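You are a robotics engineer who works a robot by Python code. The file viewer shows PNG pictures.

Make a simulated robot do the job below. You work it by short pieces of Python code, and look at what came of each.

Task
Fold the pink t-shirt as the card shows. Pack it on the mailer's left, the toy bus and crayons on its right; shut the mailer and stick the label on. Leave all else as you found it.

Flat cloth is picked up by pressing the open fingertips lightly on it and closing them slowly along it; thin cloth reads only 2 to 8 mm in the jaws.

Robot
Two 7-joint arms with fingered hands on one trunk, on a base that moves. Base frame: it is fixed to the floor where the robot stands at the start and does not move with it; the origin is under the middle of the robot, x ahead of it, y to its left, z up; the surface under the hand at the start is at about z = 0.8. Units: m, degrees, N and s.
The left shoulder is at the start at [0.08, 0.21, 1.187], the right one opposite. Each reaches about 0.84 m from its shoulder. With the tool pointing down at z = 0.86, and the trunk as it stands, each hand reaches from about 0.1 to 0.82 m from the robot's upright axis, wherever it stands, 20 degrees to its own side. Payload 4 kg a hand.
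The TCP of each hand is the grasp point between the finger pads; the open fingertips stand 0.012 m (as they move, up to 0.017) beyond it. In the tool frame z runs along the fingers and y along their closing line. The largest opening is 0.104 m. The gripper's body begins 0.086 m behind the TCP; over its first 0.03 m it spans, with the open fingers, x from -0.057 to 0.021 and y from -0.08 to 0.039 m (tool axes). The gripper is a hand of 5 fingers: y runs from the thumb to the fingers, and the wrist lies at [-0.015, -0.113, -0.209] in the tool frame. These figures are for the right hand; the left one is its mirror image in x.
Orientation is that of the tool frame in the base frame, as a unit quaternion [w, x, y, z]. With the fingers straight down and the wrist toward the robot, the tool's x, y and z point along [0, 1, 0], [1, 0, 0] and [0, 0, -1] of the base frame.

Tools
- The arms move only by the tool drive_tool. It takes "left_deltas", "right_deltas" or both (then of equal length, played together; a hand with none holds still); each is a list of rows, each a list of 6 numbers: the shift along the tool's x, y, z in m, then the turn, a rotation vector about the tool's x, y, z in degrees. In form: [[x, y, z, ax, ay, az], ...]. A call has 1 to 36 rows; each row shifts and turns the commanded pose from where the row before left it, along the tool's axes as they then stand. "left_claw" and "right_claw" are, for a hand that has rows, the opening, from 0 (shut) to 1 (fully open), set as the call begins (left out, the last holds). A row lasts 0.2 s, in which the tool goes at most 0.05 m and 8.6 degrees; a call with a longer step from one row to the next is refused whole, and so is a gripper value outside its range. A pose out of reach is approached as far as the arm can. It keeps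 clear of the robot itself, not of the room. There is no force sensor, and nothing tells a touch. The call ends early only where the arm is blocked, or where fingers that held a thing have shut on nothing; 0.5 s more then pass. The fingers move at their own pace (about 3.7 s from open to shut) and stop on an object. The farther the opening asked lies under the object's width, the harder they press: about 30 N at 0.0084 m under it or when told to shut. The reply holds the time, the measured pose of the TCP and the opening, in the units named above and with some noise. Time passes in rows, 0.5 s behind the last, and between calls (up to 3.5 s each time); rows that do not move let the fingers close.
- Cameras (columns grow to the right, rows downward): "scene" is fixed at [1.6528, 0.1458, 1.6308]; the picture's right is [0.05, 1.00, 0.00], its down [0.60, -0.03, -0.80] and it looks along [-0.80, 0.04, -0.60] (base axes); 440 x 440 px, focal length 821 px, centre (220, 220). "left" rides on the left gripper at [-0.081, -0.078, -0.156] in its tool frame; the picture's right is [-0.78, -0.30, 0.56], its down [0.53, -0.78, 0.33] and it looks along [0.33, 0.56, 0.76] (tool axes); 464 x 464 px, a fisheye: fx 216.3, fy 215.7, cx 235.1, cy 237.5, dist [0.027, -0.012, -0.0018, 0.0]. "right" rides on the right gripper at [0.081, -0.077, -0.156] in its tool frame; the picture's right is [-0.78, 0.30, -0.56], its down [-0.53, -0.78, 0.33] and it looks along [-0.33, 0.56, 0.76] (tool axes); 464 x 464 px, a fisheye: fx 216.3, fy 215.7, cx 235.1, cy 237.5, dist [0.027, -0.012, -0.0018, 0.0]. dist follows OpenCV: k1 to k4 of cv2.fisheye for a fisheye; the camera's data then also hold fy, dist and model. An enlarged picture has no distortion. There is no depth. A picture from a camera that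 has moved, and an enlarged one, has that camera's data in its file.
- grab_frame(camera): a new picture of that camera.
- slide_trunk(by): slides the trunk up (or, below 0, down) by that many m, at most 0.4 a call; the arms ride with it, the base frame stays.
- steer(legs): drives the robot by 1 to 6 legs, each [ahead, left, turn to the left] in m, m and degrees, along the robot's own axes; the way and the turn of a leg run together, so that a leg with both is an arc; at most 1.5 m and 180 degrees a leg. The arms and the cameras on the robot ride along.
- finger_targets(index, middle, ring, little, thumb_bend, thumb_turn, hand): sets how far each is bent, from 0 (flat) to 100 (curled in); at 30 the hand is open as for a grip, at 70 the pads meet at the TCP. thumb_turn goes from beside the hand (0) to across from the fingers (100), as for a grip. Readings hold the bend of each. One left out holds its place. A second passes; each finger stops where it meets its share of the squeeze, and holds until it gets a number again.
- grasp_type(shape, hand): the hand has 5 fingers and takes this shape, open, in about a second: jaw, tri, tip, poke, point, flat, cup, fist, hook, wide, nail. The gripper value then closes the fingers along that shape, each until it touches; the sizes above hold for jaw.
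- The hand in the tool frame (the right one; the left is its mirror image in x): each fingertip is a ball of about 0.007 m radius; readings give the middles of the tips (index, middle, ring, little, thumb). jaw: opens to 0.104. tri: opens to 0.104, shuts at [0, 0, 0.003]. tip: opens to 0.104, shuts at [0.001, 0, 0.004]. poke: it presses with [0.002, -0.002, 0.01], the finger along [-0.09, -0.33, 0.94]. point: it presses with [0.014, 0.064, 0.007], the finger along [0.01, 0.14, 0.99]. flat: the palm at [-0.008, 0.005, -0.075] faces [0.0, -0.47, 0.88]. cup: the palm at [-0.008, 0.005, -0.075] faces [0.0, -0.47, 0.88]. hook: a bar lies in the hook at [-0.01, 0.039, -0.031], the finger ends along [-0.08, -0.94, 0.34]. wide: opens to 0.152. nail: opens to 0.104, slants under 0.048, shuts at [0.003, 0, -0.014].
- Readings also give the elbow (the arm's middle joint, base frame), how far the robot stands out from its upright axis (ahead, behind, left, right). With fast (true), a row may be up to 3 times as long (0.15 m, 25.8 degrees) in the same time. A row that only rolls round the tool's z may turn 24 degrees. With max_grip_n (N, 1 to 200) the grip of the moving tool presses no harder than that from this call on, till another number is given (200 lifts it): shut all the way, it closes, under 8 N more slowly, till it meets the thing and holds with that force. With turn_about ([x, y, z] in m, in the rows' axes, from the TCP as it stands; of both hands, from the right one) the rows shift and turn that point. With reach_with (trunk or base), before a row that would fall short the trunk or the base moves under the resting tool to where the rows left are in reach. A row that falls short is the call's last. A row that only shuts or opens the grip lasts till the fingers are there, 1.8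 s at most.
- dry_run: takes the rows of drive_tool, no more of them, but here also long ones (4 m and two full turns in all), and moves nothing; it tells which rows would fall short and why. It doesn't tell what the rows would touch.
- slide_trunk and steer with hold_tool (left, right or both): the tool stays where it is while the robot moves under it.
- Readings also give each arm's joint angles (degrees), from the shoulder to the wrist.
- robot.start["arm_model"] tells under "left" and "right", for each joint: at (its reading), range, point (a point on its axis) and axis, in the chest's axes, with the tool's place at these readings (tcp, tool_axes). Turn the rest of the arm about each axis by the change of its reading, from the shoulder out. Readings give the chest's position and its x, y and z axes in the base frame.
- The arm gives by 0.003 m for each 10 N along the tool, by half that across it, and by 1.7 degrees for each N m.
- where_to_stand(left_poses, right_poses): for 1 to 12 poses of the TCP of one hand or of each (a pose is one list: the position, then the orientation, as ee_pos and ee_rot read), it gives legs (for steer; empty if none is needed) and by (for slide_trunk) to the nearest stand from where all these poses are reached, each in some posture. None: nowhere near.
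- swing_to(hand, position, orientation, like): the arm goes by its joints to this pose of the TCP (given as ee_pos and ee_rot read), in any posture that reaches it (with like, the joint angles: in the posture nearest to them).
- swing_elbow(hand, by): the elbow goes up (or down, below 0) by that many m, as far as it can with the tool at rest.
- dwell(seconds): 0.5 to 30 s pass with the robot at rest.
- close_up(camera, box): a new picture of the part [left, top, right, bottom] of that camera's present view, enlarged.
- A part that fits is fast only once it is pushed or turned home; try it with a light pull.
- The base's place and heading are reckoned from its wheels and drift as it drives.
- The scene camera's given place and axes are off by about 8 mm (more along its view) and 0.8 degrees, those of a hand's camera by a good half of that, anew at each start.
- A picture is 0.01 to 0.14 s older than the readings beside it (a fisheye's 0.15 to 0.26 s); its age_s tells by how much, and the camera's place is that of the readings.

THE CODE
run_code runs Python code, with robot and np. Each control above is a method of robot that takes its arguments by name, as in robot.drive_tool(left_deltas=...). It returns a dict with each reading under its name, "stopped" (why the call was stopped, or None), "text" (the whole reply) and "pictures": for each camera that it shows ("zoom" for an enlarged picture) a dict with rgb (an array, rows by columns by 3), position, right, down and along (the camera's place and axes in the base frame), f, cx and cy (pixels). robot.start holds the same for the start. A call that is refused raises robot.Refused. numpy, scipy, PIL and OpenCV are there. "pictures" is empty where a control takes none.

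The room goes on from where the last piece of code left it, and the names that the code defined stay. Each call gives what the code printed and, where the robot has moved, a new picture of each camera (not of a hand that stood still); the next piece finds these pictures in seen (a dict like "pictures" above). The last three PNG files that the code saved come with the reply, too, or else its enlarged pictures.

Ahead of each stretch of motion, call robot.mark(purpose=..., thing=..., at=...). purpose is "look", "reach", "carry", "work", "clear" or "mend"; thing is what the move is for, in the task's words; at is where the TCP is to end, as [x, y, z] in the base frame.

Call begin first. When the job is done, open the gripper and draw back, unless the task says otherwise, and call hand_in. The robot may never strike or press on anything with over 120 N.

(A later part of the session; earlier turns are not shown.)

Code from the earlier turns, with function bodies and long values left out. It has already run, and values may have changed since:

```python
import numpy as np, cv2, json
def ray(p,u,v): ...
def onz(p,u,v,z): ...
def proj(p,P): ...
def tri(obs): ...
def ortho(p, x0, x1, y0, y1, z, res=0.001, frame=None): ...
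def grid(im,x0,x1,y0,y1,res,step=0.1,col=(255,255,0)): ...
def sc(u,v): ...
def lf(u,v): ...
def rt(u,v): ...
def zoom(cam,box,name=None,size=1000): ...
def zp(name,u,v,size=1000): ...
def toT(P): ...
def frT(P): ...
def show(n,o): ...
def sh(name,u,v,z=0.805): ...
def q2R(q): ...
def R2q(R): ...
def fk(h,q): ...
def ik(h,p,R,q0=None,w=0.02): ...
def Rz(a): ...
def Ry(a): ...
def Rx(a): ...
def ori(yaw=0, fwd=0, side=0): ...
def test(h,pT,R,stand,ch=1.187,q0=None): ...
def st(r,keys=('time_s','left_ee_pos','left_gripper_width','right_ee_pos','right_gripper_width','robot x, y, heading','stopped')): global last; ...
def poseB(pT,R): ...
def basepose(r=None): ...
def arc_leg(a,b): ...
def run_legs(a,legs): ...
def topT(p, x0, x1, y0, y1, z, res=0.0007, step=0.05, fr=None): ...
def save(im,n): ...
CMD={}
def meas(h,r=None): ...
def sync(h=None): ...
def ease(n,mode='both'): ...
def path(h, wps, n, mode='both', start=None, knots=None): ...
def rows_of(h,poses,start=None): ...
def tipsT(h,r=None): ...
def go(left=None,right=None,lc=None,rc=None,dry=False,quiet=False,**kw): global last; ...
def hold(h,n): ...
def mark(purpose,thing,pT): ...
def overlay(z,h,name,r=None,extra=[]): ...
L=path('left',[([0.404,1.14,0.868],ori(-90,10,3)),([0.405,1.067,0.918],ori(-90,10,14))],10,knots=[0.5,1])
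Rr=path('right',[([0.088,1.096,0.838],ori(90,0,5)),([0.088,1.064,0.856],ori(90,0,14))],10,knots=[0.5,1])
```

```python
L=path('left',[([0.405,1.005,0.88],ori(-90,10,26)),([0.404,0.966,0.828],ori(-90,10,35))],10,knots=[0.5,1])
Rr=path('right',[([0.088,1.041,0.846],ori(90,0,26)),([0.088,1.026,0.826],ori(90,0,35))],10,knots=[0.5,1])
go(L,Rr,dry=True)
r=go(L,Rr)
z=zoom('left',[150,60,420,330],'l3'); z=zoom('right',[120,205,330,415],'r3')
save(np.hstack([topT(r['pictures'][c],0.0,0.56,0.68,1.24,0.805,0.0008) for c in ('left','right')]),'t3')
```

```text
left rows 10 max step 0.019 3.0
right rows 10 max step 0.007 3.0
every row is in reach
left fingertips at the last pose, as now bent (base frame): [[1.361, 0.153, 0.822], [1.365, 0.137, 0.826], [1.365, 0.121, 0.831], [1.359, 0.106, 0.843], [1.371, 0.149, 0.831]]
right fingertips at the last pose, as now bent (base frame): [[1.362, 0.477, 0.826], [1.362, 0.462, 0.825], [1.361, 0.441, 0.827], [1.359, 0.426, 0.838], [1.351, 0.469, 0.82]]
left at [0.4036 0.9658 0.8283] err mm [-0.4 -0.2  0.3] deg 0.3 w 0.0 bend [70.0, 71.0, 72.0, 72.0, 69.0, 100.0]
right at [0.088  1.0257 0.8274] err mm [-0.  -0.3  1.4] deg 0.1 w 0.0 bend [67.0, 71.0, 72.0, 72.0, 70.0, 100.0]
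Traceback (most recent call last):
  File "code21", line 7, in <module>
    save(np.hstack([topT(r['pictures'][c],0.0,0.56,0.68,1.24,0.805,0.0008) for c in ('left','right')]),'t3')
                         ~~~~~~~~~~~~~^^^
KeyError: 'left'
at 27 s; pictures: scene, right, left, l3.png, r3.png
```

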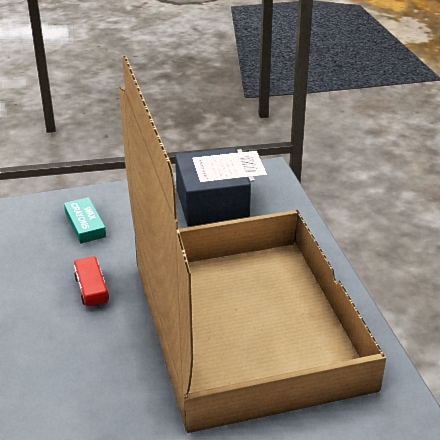

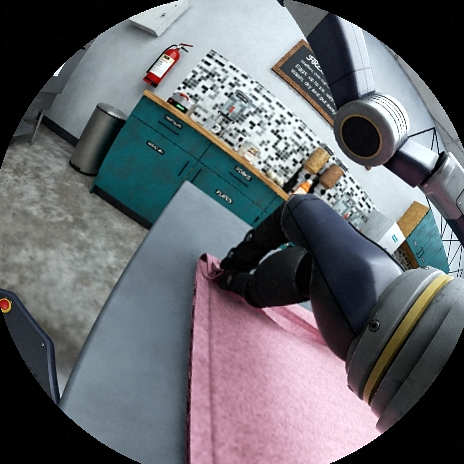

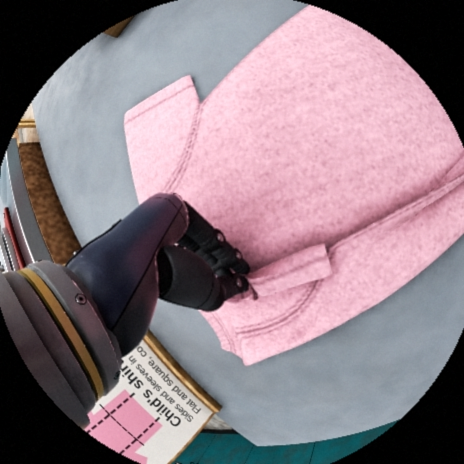

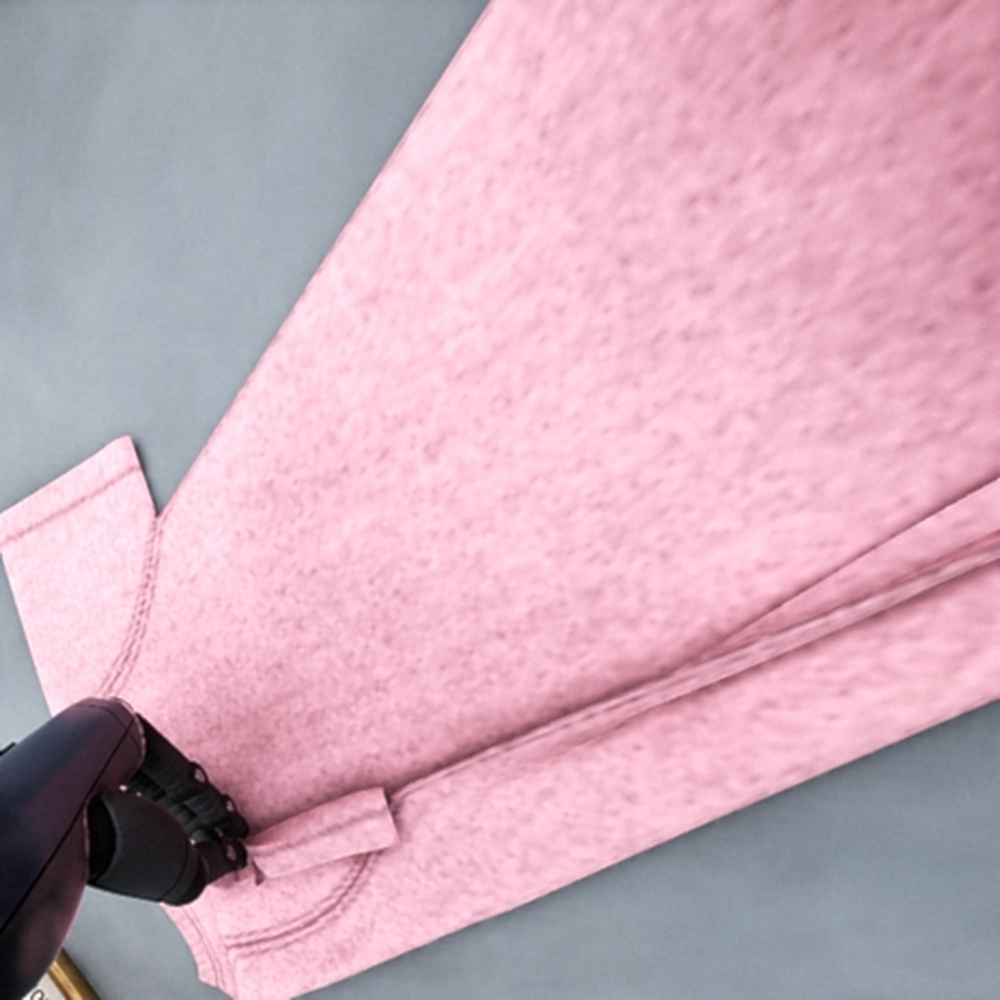

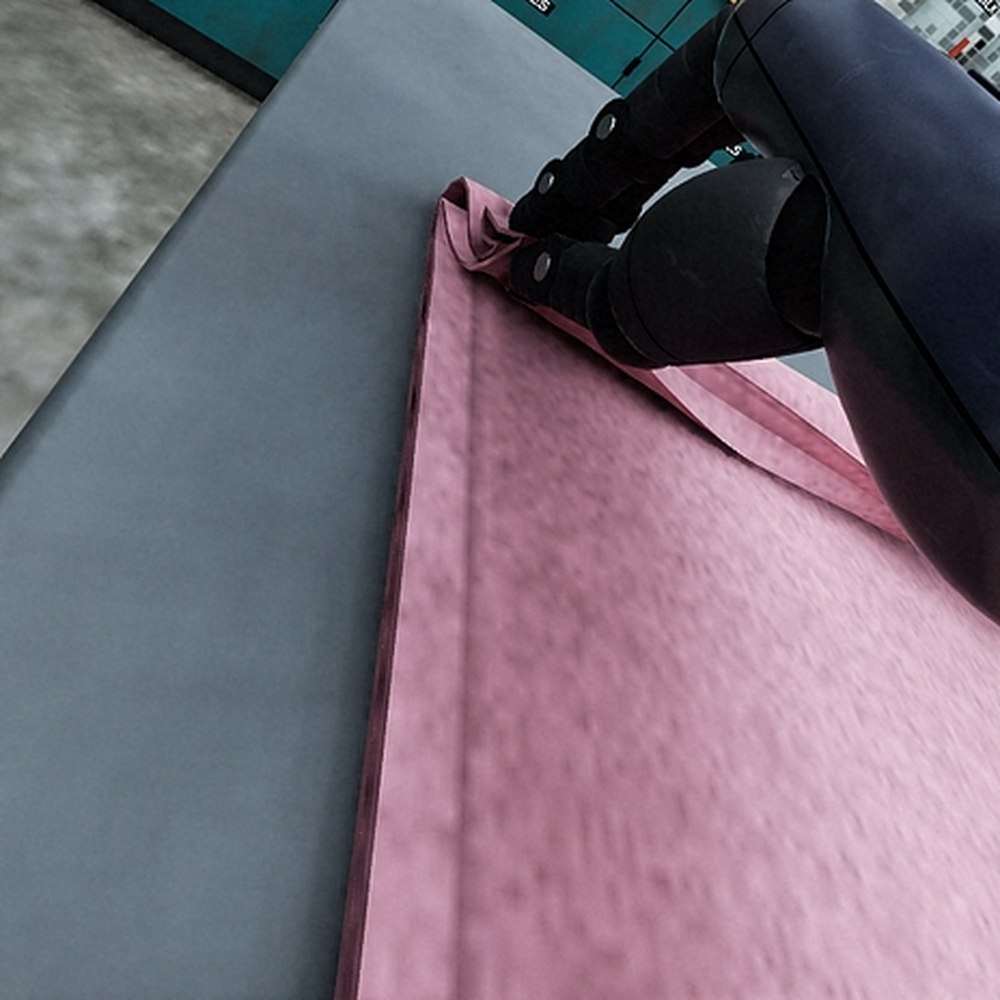

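```python
def tops(z=0.805,box=(0.0,0.56,0.68,1.24),res=0.0008,P=None,name='t3'):
    P=P or seen
    save(np.hstack([topT(P[c],*box,z,res) for c in ('left','right')]),name)
tops()
zl=zoom('left',[200,120,464,384],'l3'); save(topT(zl,0.0,0.56,0.85,1.2,0.805,0.0006),'t4')
```

```text
at 27 s; pictures: t3.png, l3.png, t4.png
```

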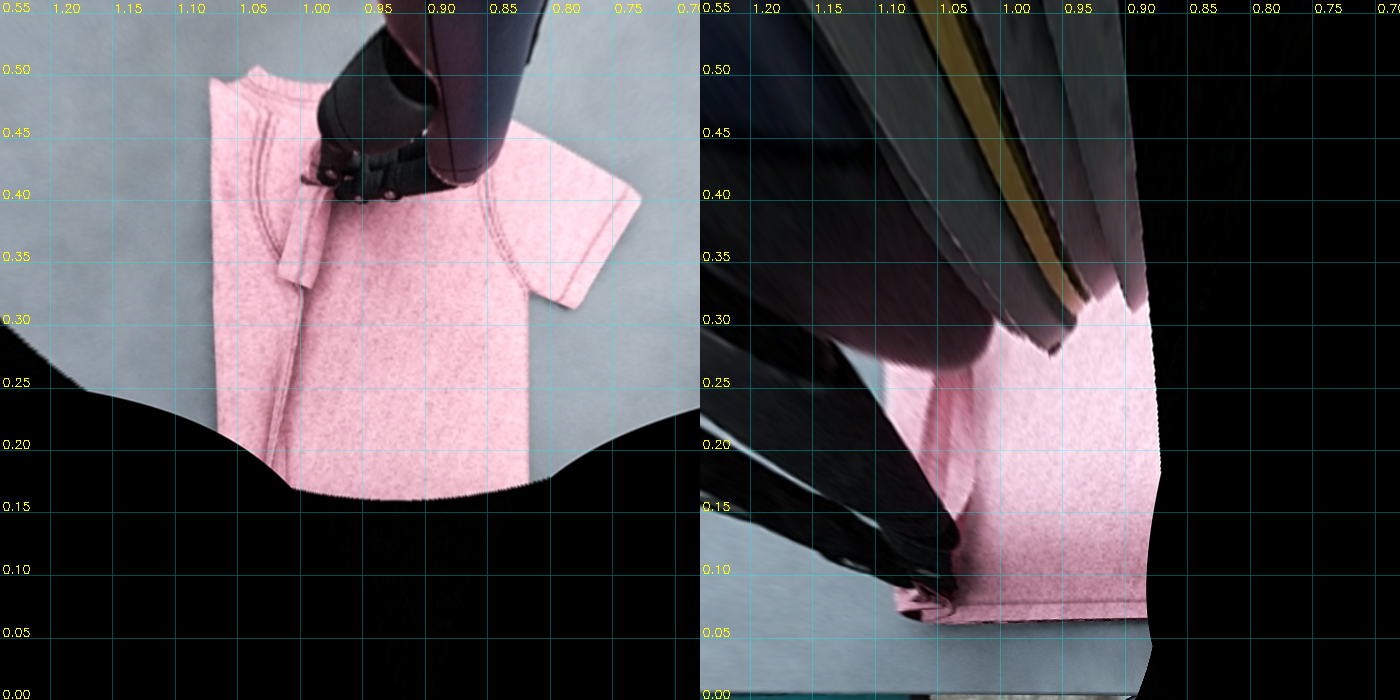

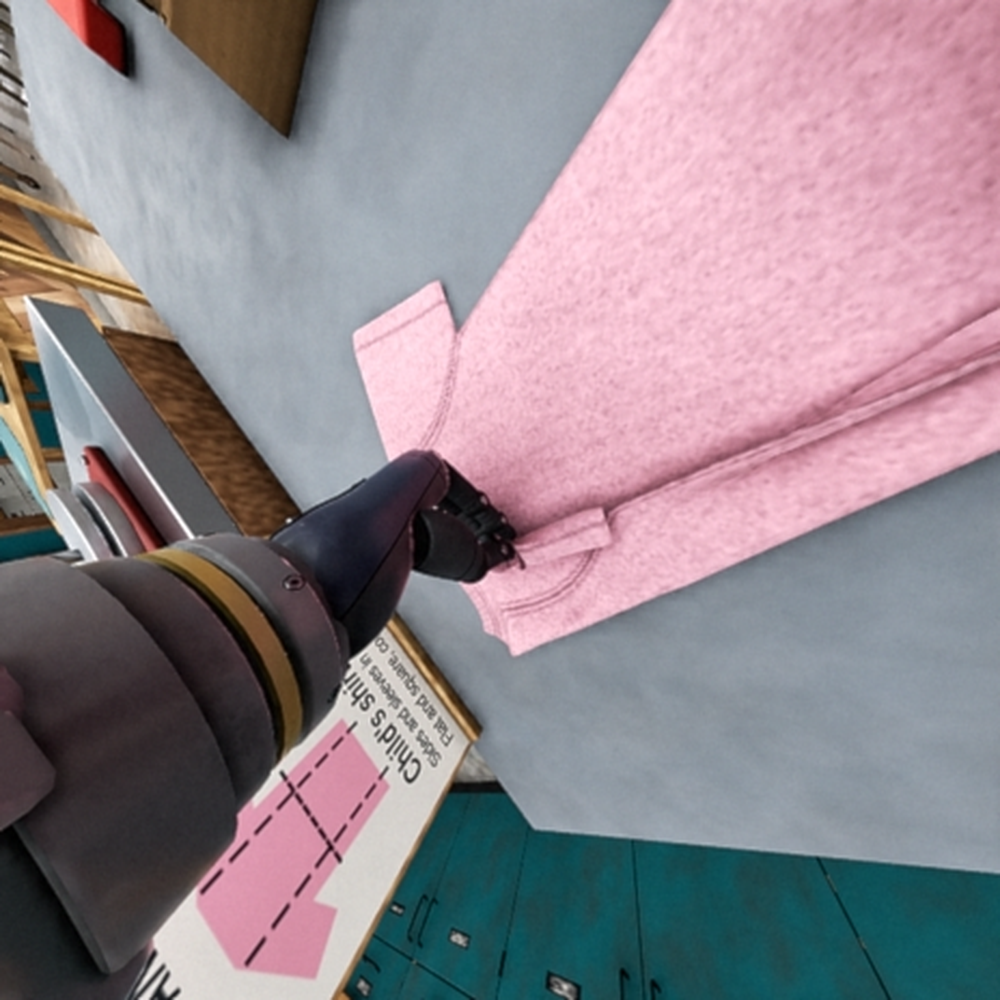

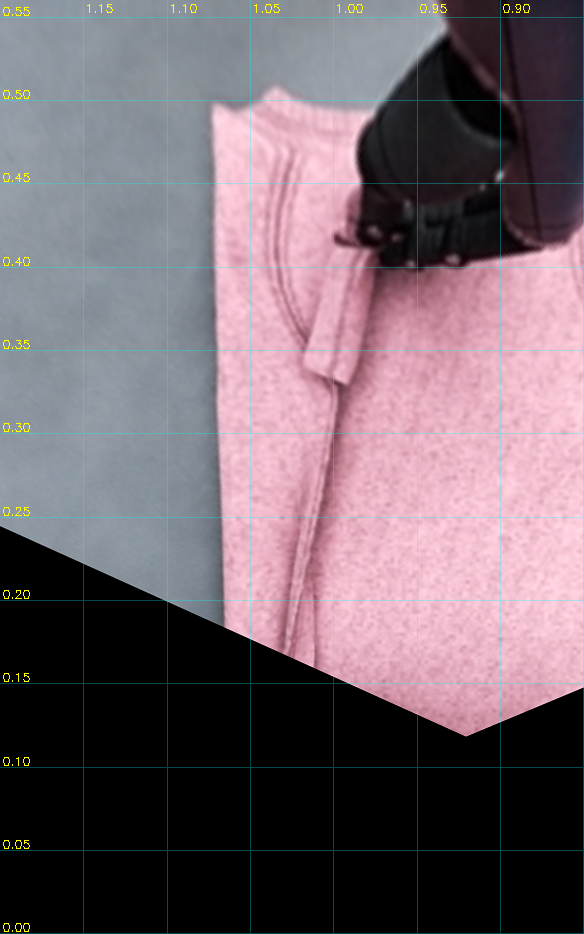

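```python
mark('clear','pink t-shirt',[0.404,0.95,0.83])
L=hold('left',2)+path('left',[([0.404,0.954,0.827],ori(-90,10,22))],4,'lin')
Rr=hold('right',2)+path('right',[([0.088,1.016,0.827],ori(90,0,22))],4,'lin')
r=go(L,Rr,lc=0.30,rc=0.30); print(tipsT('left'),tipsT('right'))
z=zoom('left',[190,160,370,340],'l3'); z=zoom('right',[160,205,330,375],'r3')
```

```text
left at [0.4026 0.9537 0.8269] err mm [-1.4 -0.3 -0.1] deg 0.3 w 0.031 bend [58.0, 58.0, 58.0, 58.0, 59.0, 100.0]
right at [0.0873 1.0164 0.8276] err mm [-0.7  0.4  0.6] deg 0.2 w 0.0328 bend [57.0, 58.0, 58.0, 58.0, 57.0, 100.0]
[[0.3976 0.9346 0.814 ]
 [0.4144 0.9335 0.8165]
 [0.4288 0.931  0.8224]
 [0.4422 0.923  0.8368]
 [0.403  0.9773 0.8345]] [[0.0814 1.039  0.8331]
 [0.0978 1.0385 0.8331]
 [0.1158 1.0383 0.8355]
 [0.1297 1.0348 0.8479]
 [0.0874 0.9949 0.8152]]
at 30 s; pictures: scene, right, left, l3.png, r3.png
```

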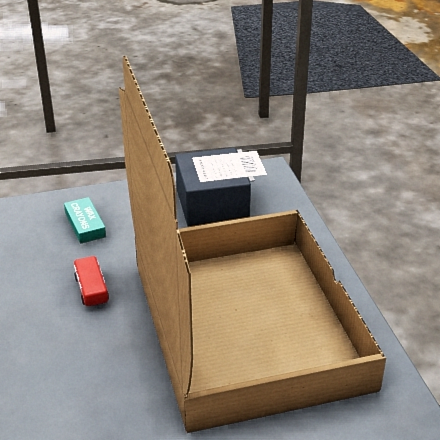

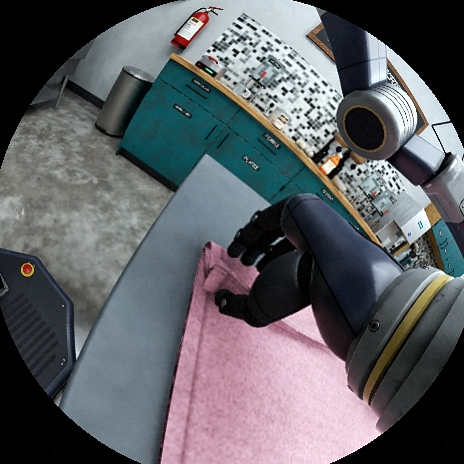

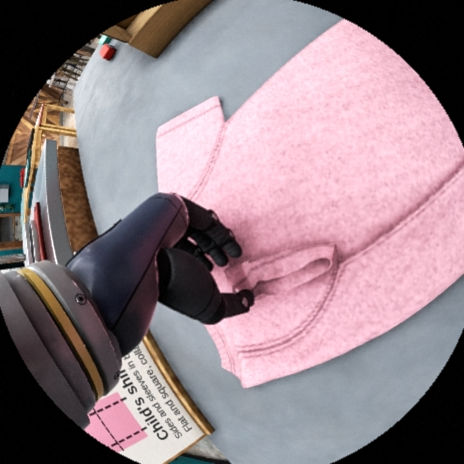

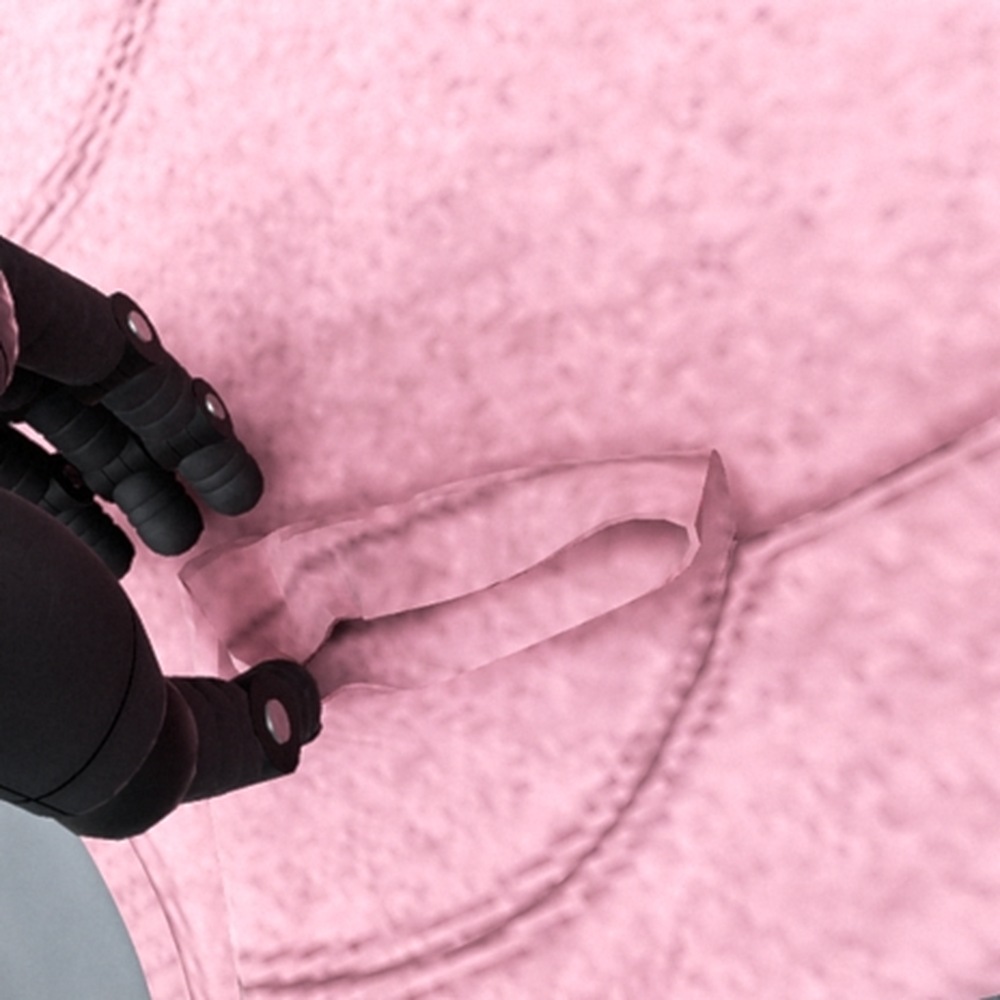

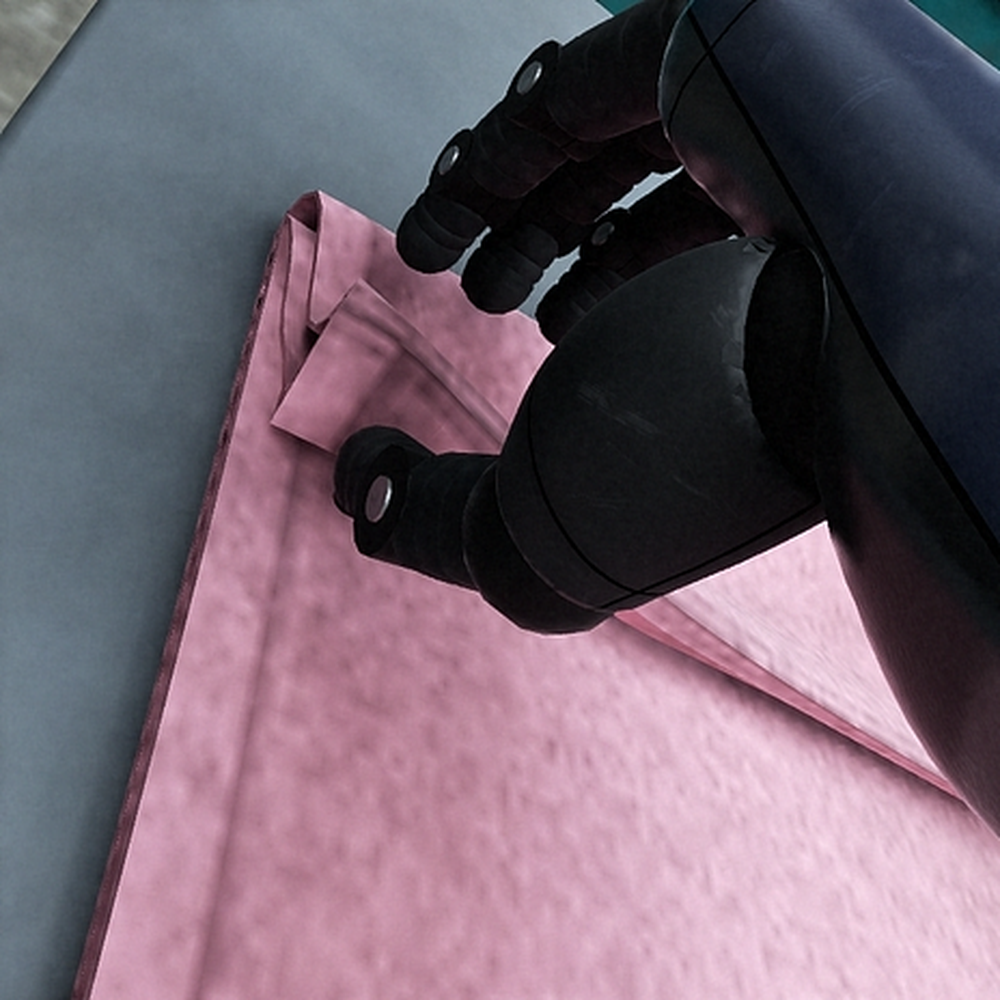

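```python
mark('reach','pink t-shirt (right sleeve and hem corner)',[0.403,0.76,0.815])
L=path('left',[([0.402,0.935,0.826],ori(-90,10,2)),([0.400,0.875,0.826],ori(-90,11,-5)),([0.402,0.81,0.848],ori(-90,13,-2)),([0.402,0.762,0.848],ori(-90,15,0))],18,knots=[0.2,0.5,0.8,1])
Rr=path('right',[([0.088,1.005,0.827],ori(90,0,2)),([0.088,0.955,0.825],ori(90,0,-4)),([0.086,0.89,0.848],ori(90,0,0)),([0.086,0.835,0.848],ori(90,0,2))],18,knots=[0.2,0.5,0.8,1])
go(L,Rr,dry=True)
r=go(L,Rr,lc=0.39,rc=0.39); print(tipsT('left'),tipsT('right'))
def grab(): return {c:robot.grab_frame(camera=c)['pictures'][c] for c in ('left','right')}
tops(0.803,(0.0,0.56,0.65,1.21),P=grab())
```

```text
left rows 18 max step 0.015 6.2
right rows 18 max step 0.017 6.3
every row is in reach
left fingertips at the last pose, as now bent (base frame): [[1.138, 0.106, 0.843], [1.142, 0.09, 0.847], [1.145, 0.076, 0.855], [1.146, 0.064, 0.872], [1.186, 0.111, 0.845]]
right fingertips at the last pose, as now bent (base frame): [[1.19, 0.442, 0.846], [1.193, 0.425, 0.847], [1.197, 0.408, 0.85], [1.201, 0.394, 0.862], [1.145, 0.426, 0.845]]
left at [0.4016 0.7618 0.8484] err mm [-0.4 -0.2  0.4] deg 0.3 w 0.0395 bend [54.0, 54.0, 54.0, 55.0, 55.0, 100.0]
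right at [0.0859 0.8356 0.8491] err mm [-0.1  0.6  1.1] deg 0.2 w 0.0394 bend [54.0, 54.0, 54.0, 55.0, 55.0, 100.0]
[[0.397  0.7344 0.8432]
 [0.414  0.7331 0.847 ]
 [0.4272 0.7333 0.8555]
 [0.4396 0.7313 0.8719]
 [0.4031 0.7896 0.8455]] [[0.0799 0.8627 0.8461]
 [0.0977 0.8629 0.8454]
 [0.1144 0.8642 0.85  ]
 [0.129  0.8659 0.8617]
 [0.0859 0.8072 0.8454]]
at 35 s; pictures: scene, right, left, t3.png
```

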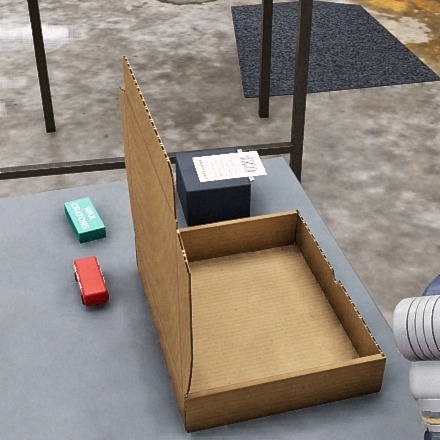

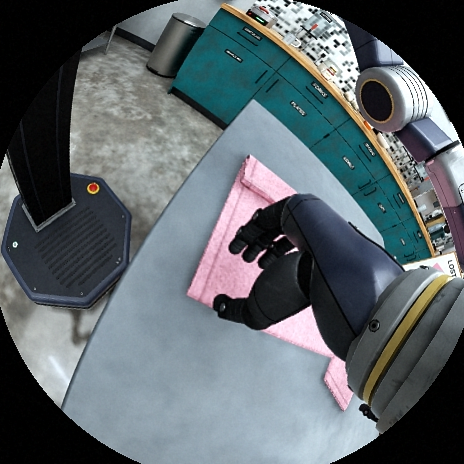

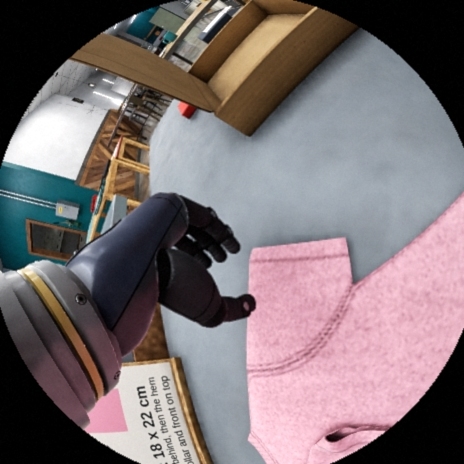

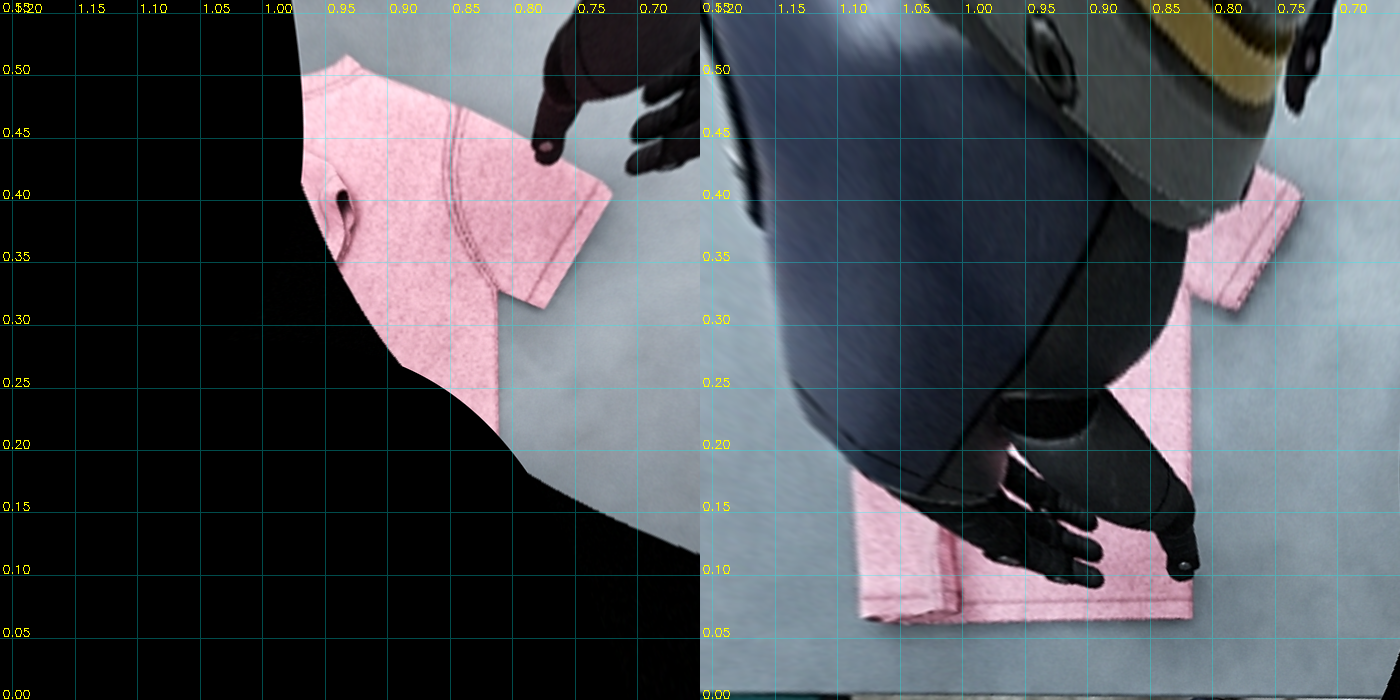

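```python
z=zoom('right',[215,135,305,225],'r3'); z=zoom('left',[280,370,400,464],'l3')
```

```text
at 35 s; pictures: r3.png, l3.png
```

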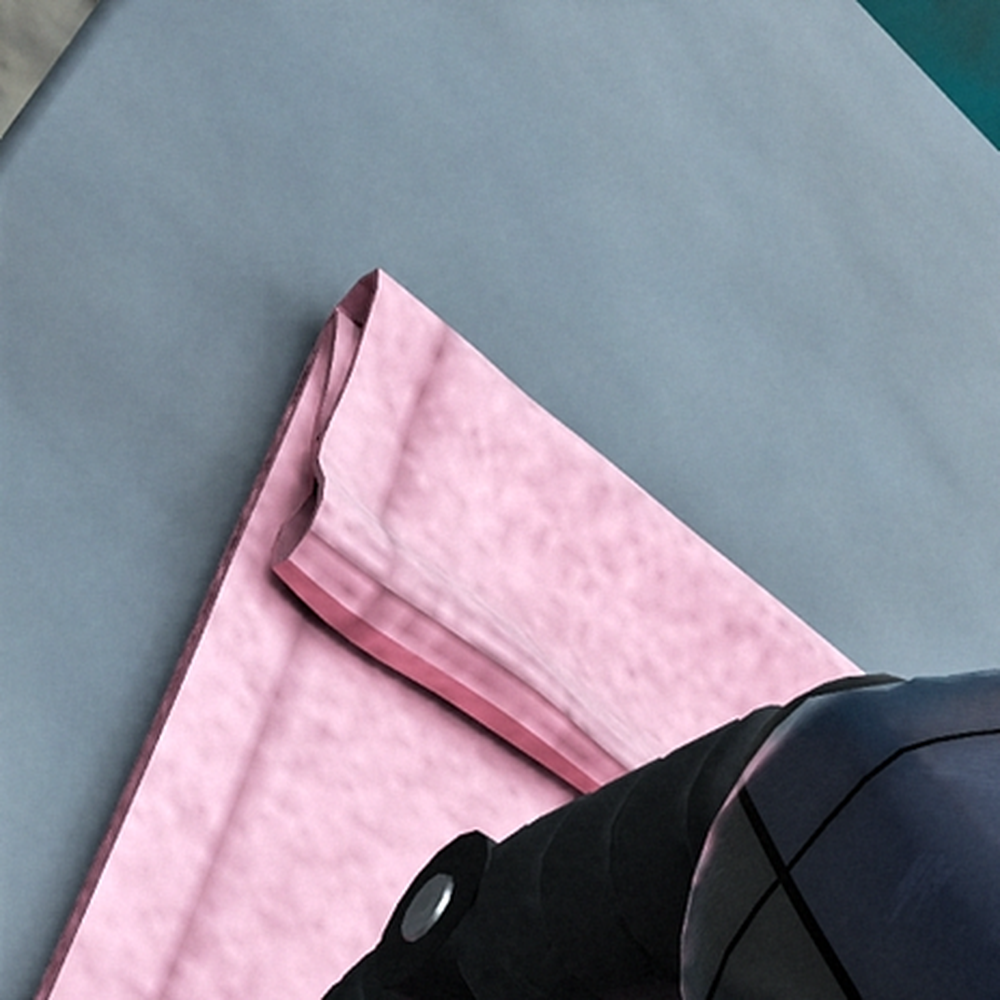

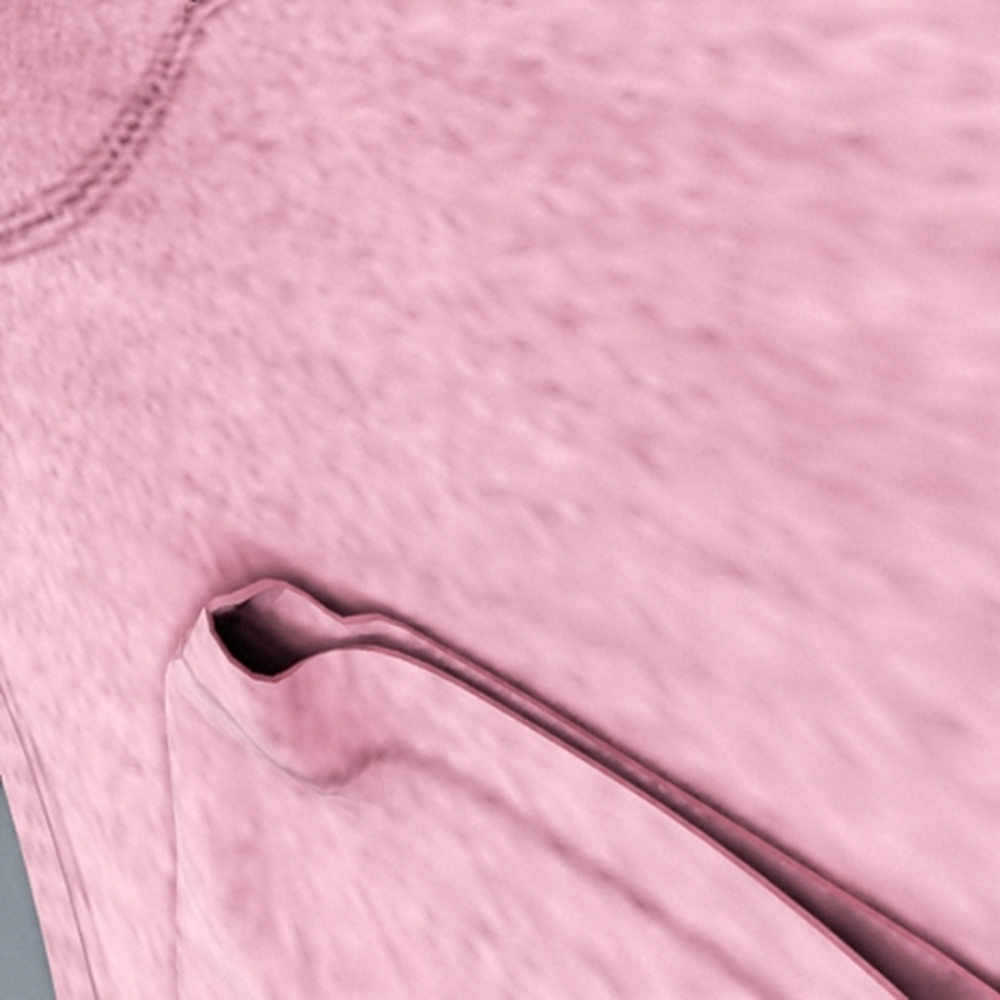

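```python
L=path('left',[([0.406,0.762,0.823],ori(-90,14,-2.4)),([0.406,0.762,0.8118],None)],6,knots=[0.55,1])
Rr=path('right',[([0.084,0.832,0.823],ori(90,0,4.5)),([0.084,0.832,0.8108],None)],6,knots=[0.55,1])
r=go(L,Rr); print(tipsT('left'),tipsT('right'))
eL=meas('left')[0][2]-CMD['left'][0][2]; eR=meas('right')[0][2]-CMD['right'][0][2]
z=zoom('left',[190,180,330,320],'l4'); 
if 0.0008<eL<0.005 and 0.0008<eR<0.005:
    mark('work','pink t-shirt (fold the right side in)',[0.405,0.997,0.83])
    L=path('left',[([0.406,0.780,0.8122],None)],7,'lin'); L+= [L[-1]]*2
    Rr=path('right',[([0.084,0.848,0.8112],None)],7,'lin'); Rr+=[Rr[-1]]*2
    r=go(L,Rr,lc=0,rc=0)
    z=zoom('left',[190,180,330,320],'l3'); z=zoom('right',[160,205,290,335],'r3')
```

```text
left at [0.4058 0.762  0.8138] err mm [-0.2 -0.   2. ] deg 0.3 w 0.0397 bend [55.0, 54.0, 54.0, 55.0, 55.0, 100.0]
right at [0.0835 0.8329 0.8142] err mm [-0.5  0.9  3.4] deg 0.2 w 0.0398 bend [54.0, 54.0, 54.0, 55.0, 55.0, 100.0]
[[0.4012 0.7344 0.8098]
 [0.4182 0.7333 0.8133]
 [0.4316 0.7339 0.8217]
 [0.4443 0.7326 0.838 ]
 [0.4073 0.7897 0.8097]] [[0.0775 0.8602 0.8123]
 [0.0953 0.8603 0.8116]
 [0.112  0.8615 0.8163]
 [0.1266 0.8627 0.828 ]
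 [0.0834 0.8043 0.8095]]
left at [0.4053 0.7797 0.8152] err mm [-0.7 -0.3  3. ] deg 0.1 w 0.0 bend [67.0, 71.0, 72.0, 72.0, 70.0, 100.0]
right at [0.0835 0.8489 0.8151] err mm [-0.5  0.9  3.9] deg 0.1 w 0.0 bend [69.0, 71.0, 72.0, 72.0, 70.0, 100.0]
at 40 s; pictures: scene, right, left, l4.png, l3.png, r3.png
```

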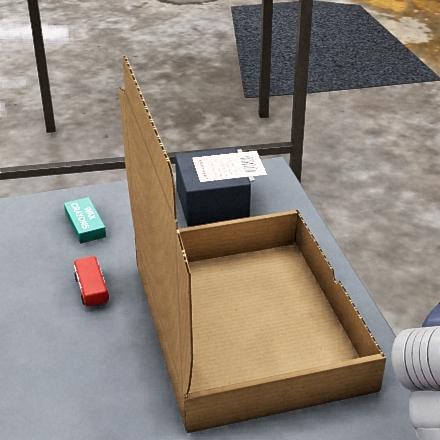

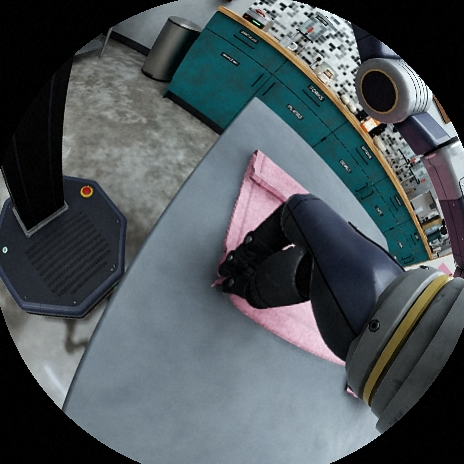

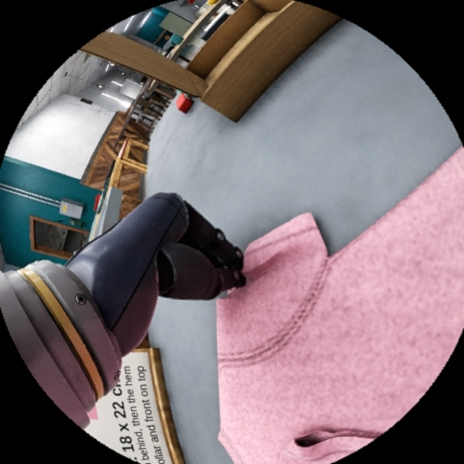

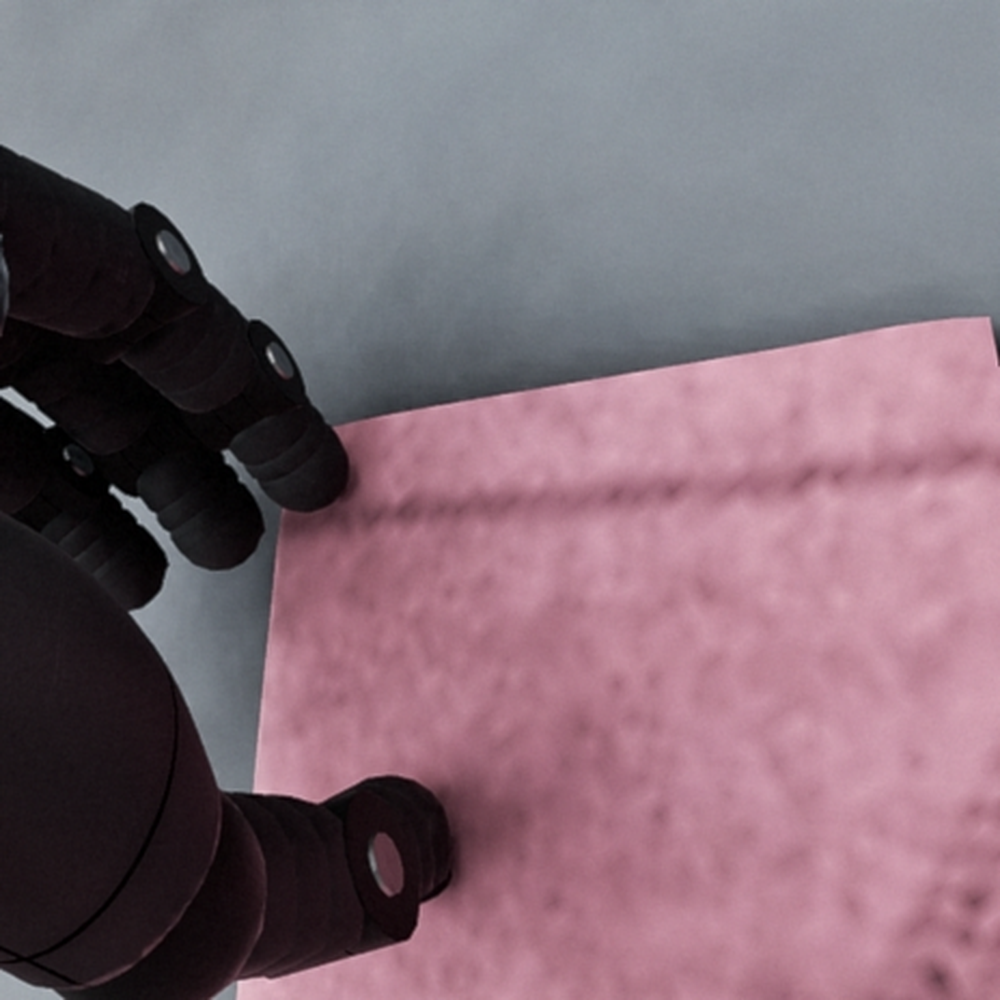

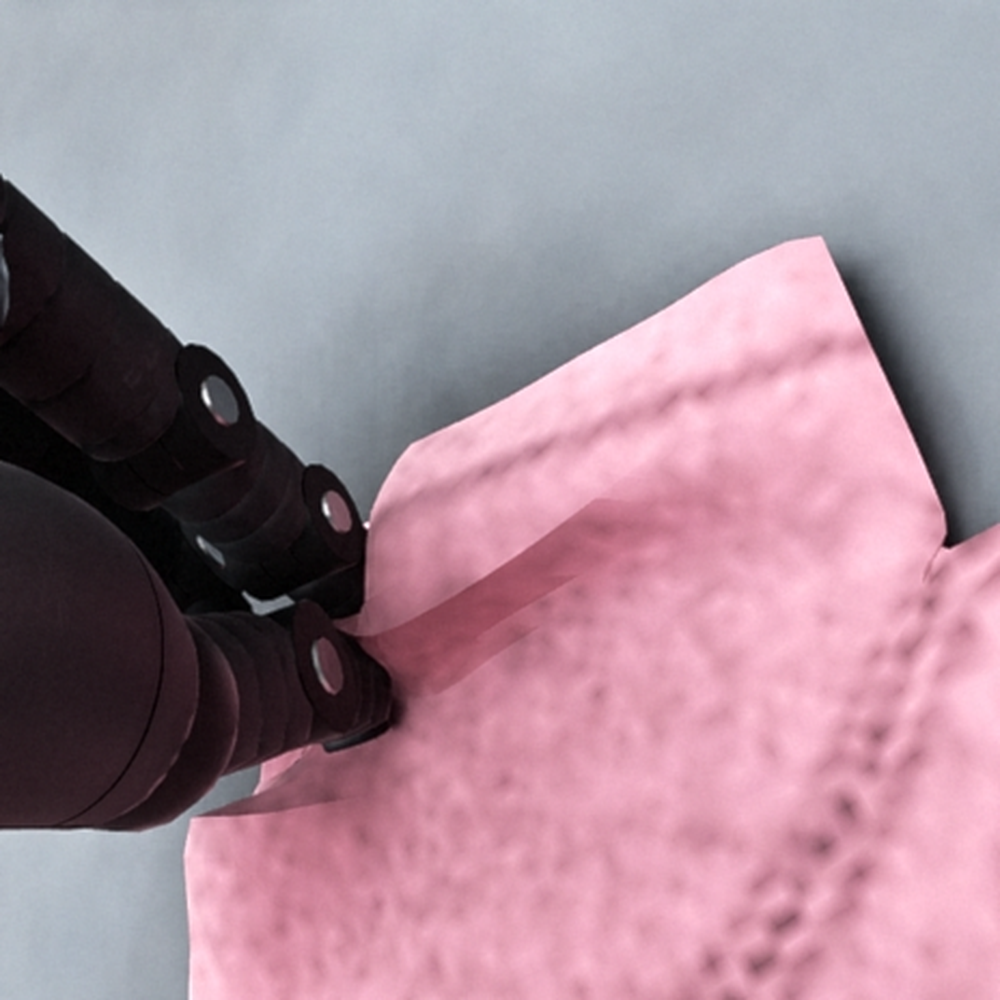

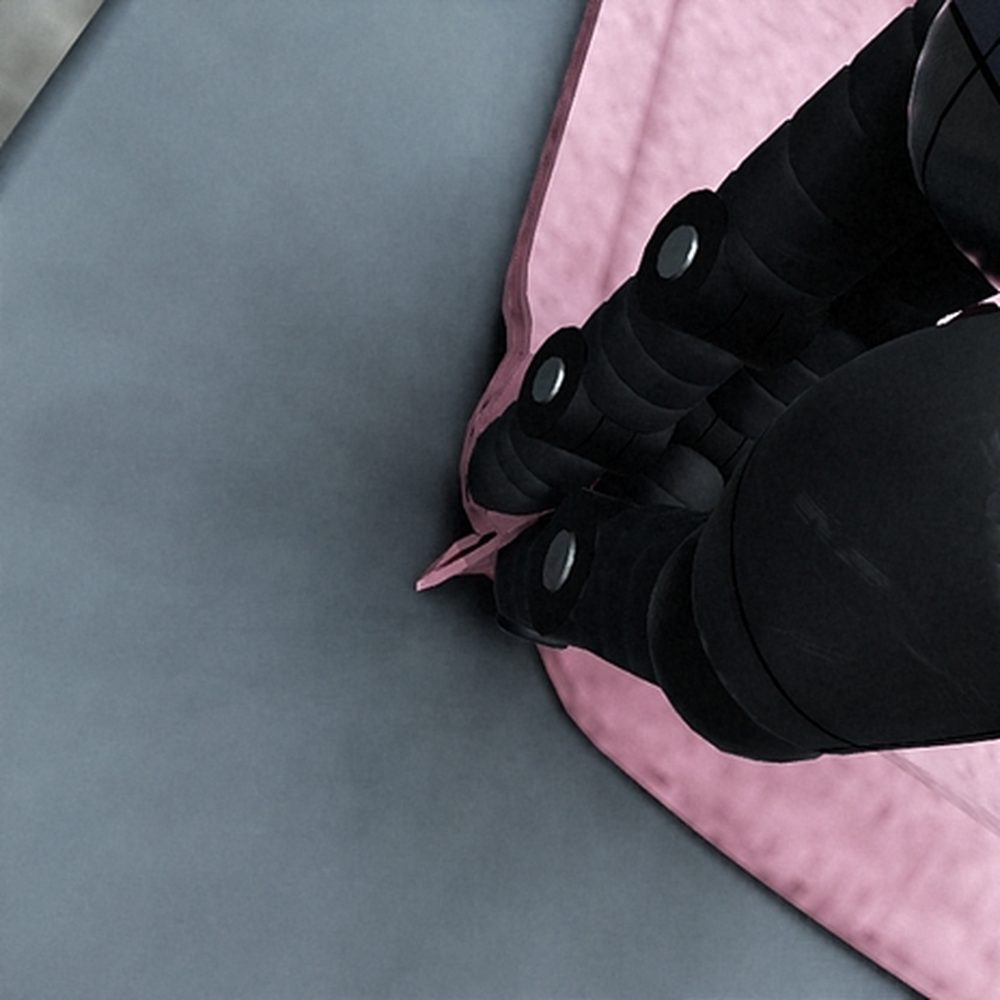

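```python
L=path('left',[([0.405,0.82,0.868],ori(-90,13,-7)),([0.404,0.892,0.918],ori(-90,12,-15))],10,knots=[0.5,1])
Rr=path('right',[([0.084,0.865,0.838],ori(90,0,-4)),([0.084,0.896,0.857],ori(90,0,-15))],10,knots=[0.5,1])
r=go(L,Rr)
z=zoom('left',[190,130,420,360],'l3'); z=zoom('right',[140,160,360,380],'r3')
```

```text
left at [0.4033 0.8929 0.9185] err mm [-0.7  0.9  0.5] deg 0.1 w 0.0 bend [67.0, 71.0, 72.0, 72.0, 70.0, 100.0]
right at [0.0838 0.897  0.8582] err mm [-0.2  1.   1.2] deg 0.3 w 0.0 bend [71.0, 70.0, 72.0, 72.0, 70.0, 100.0]
at 44 s; pictures: scene, right, left, l3.png, r3.png
```

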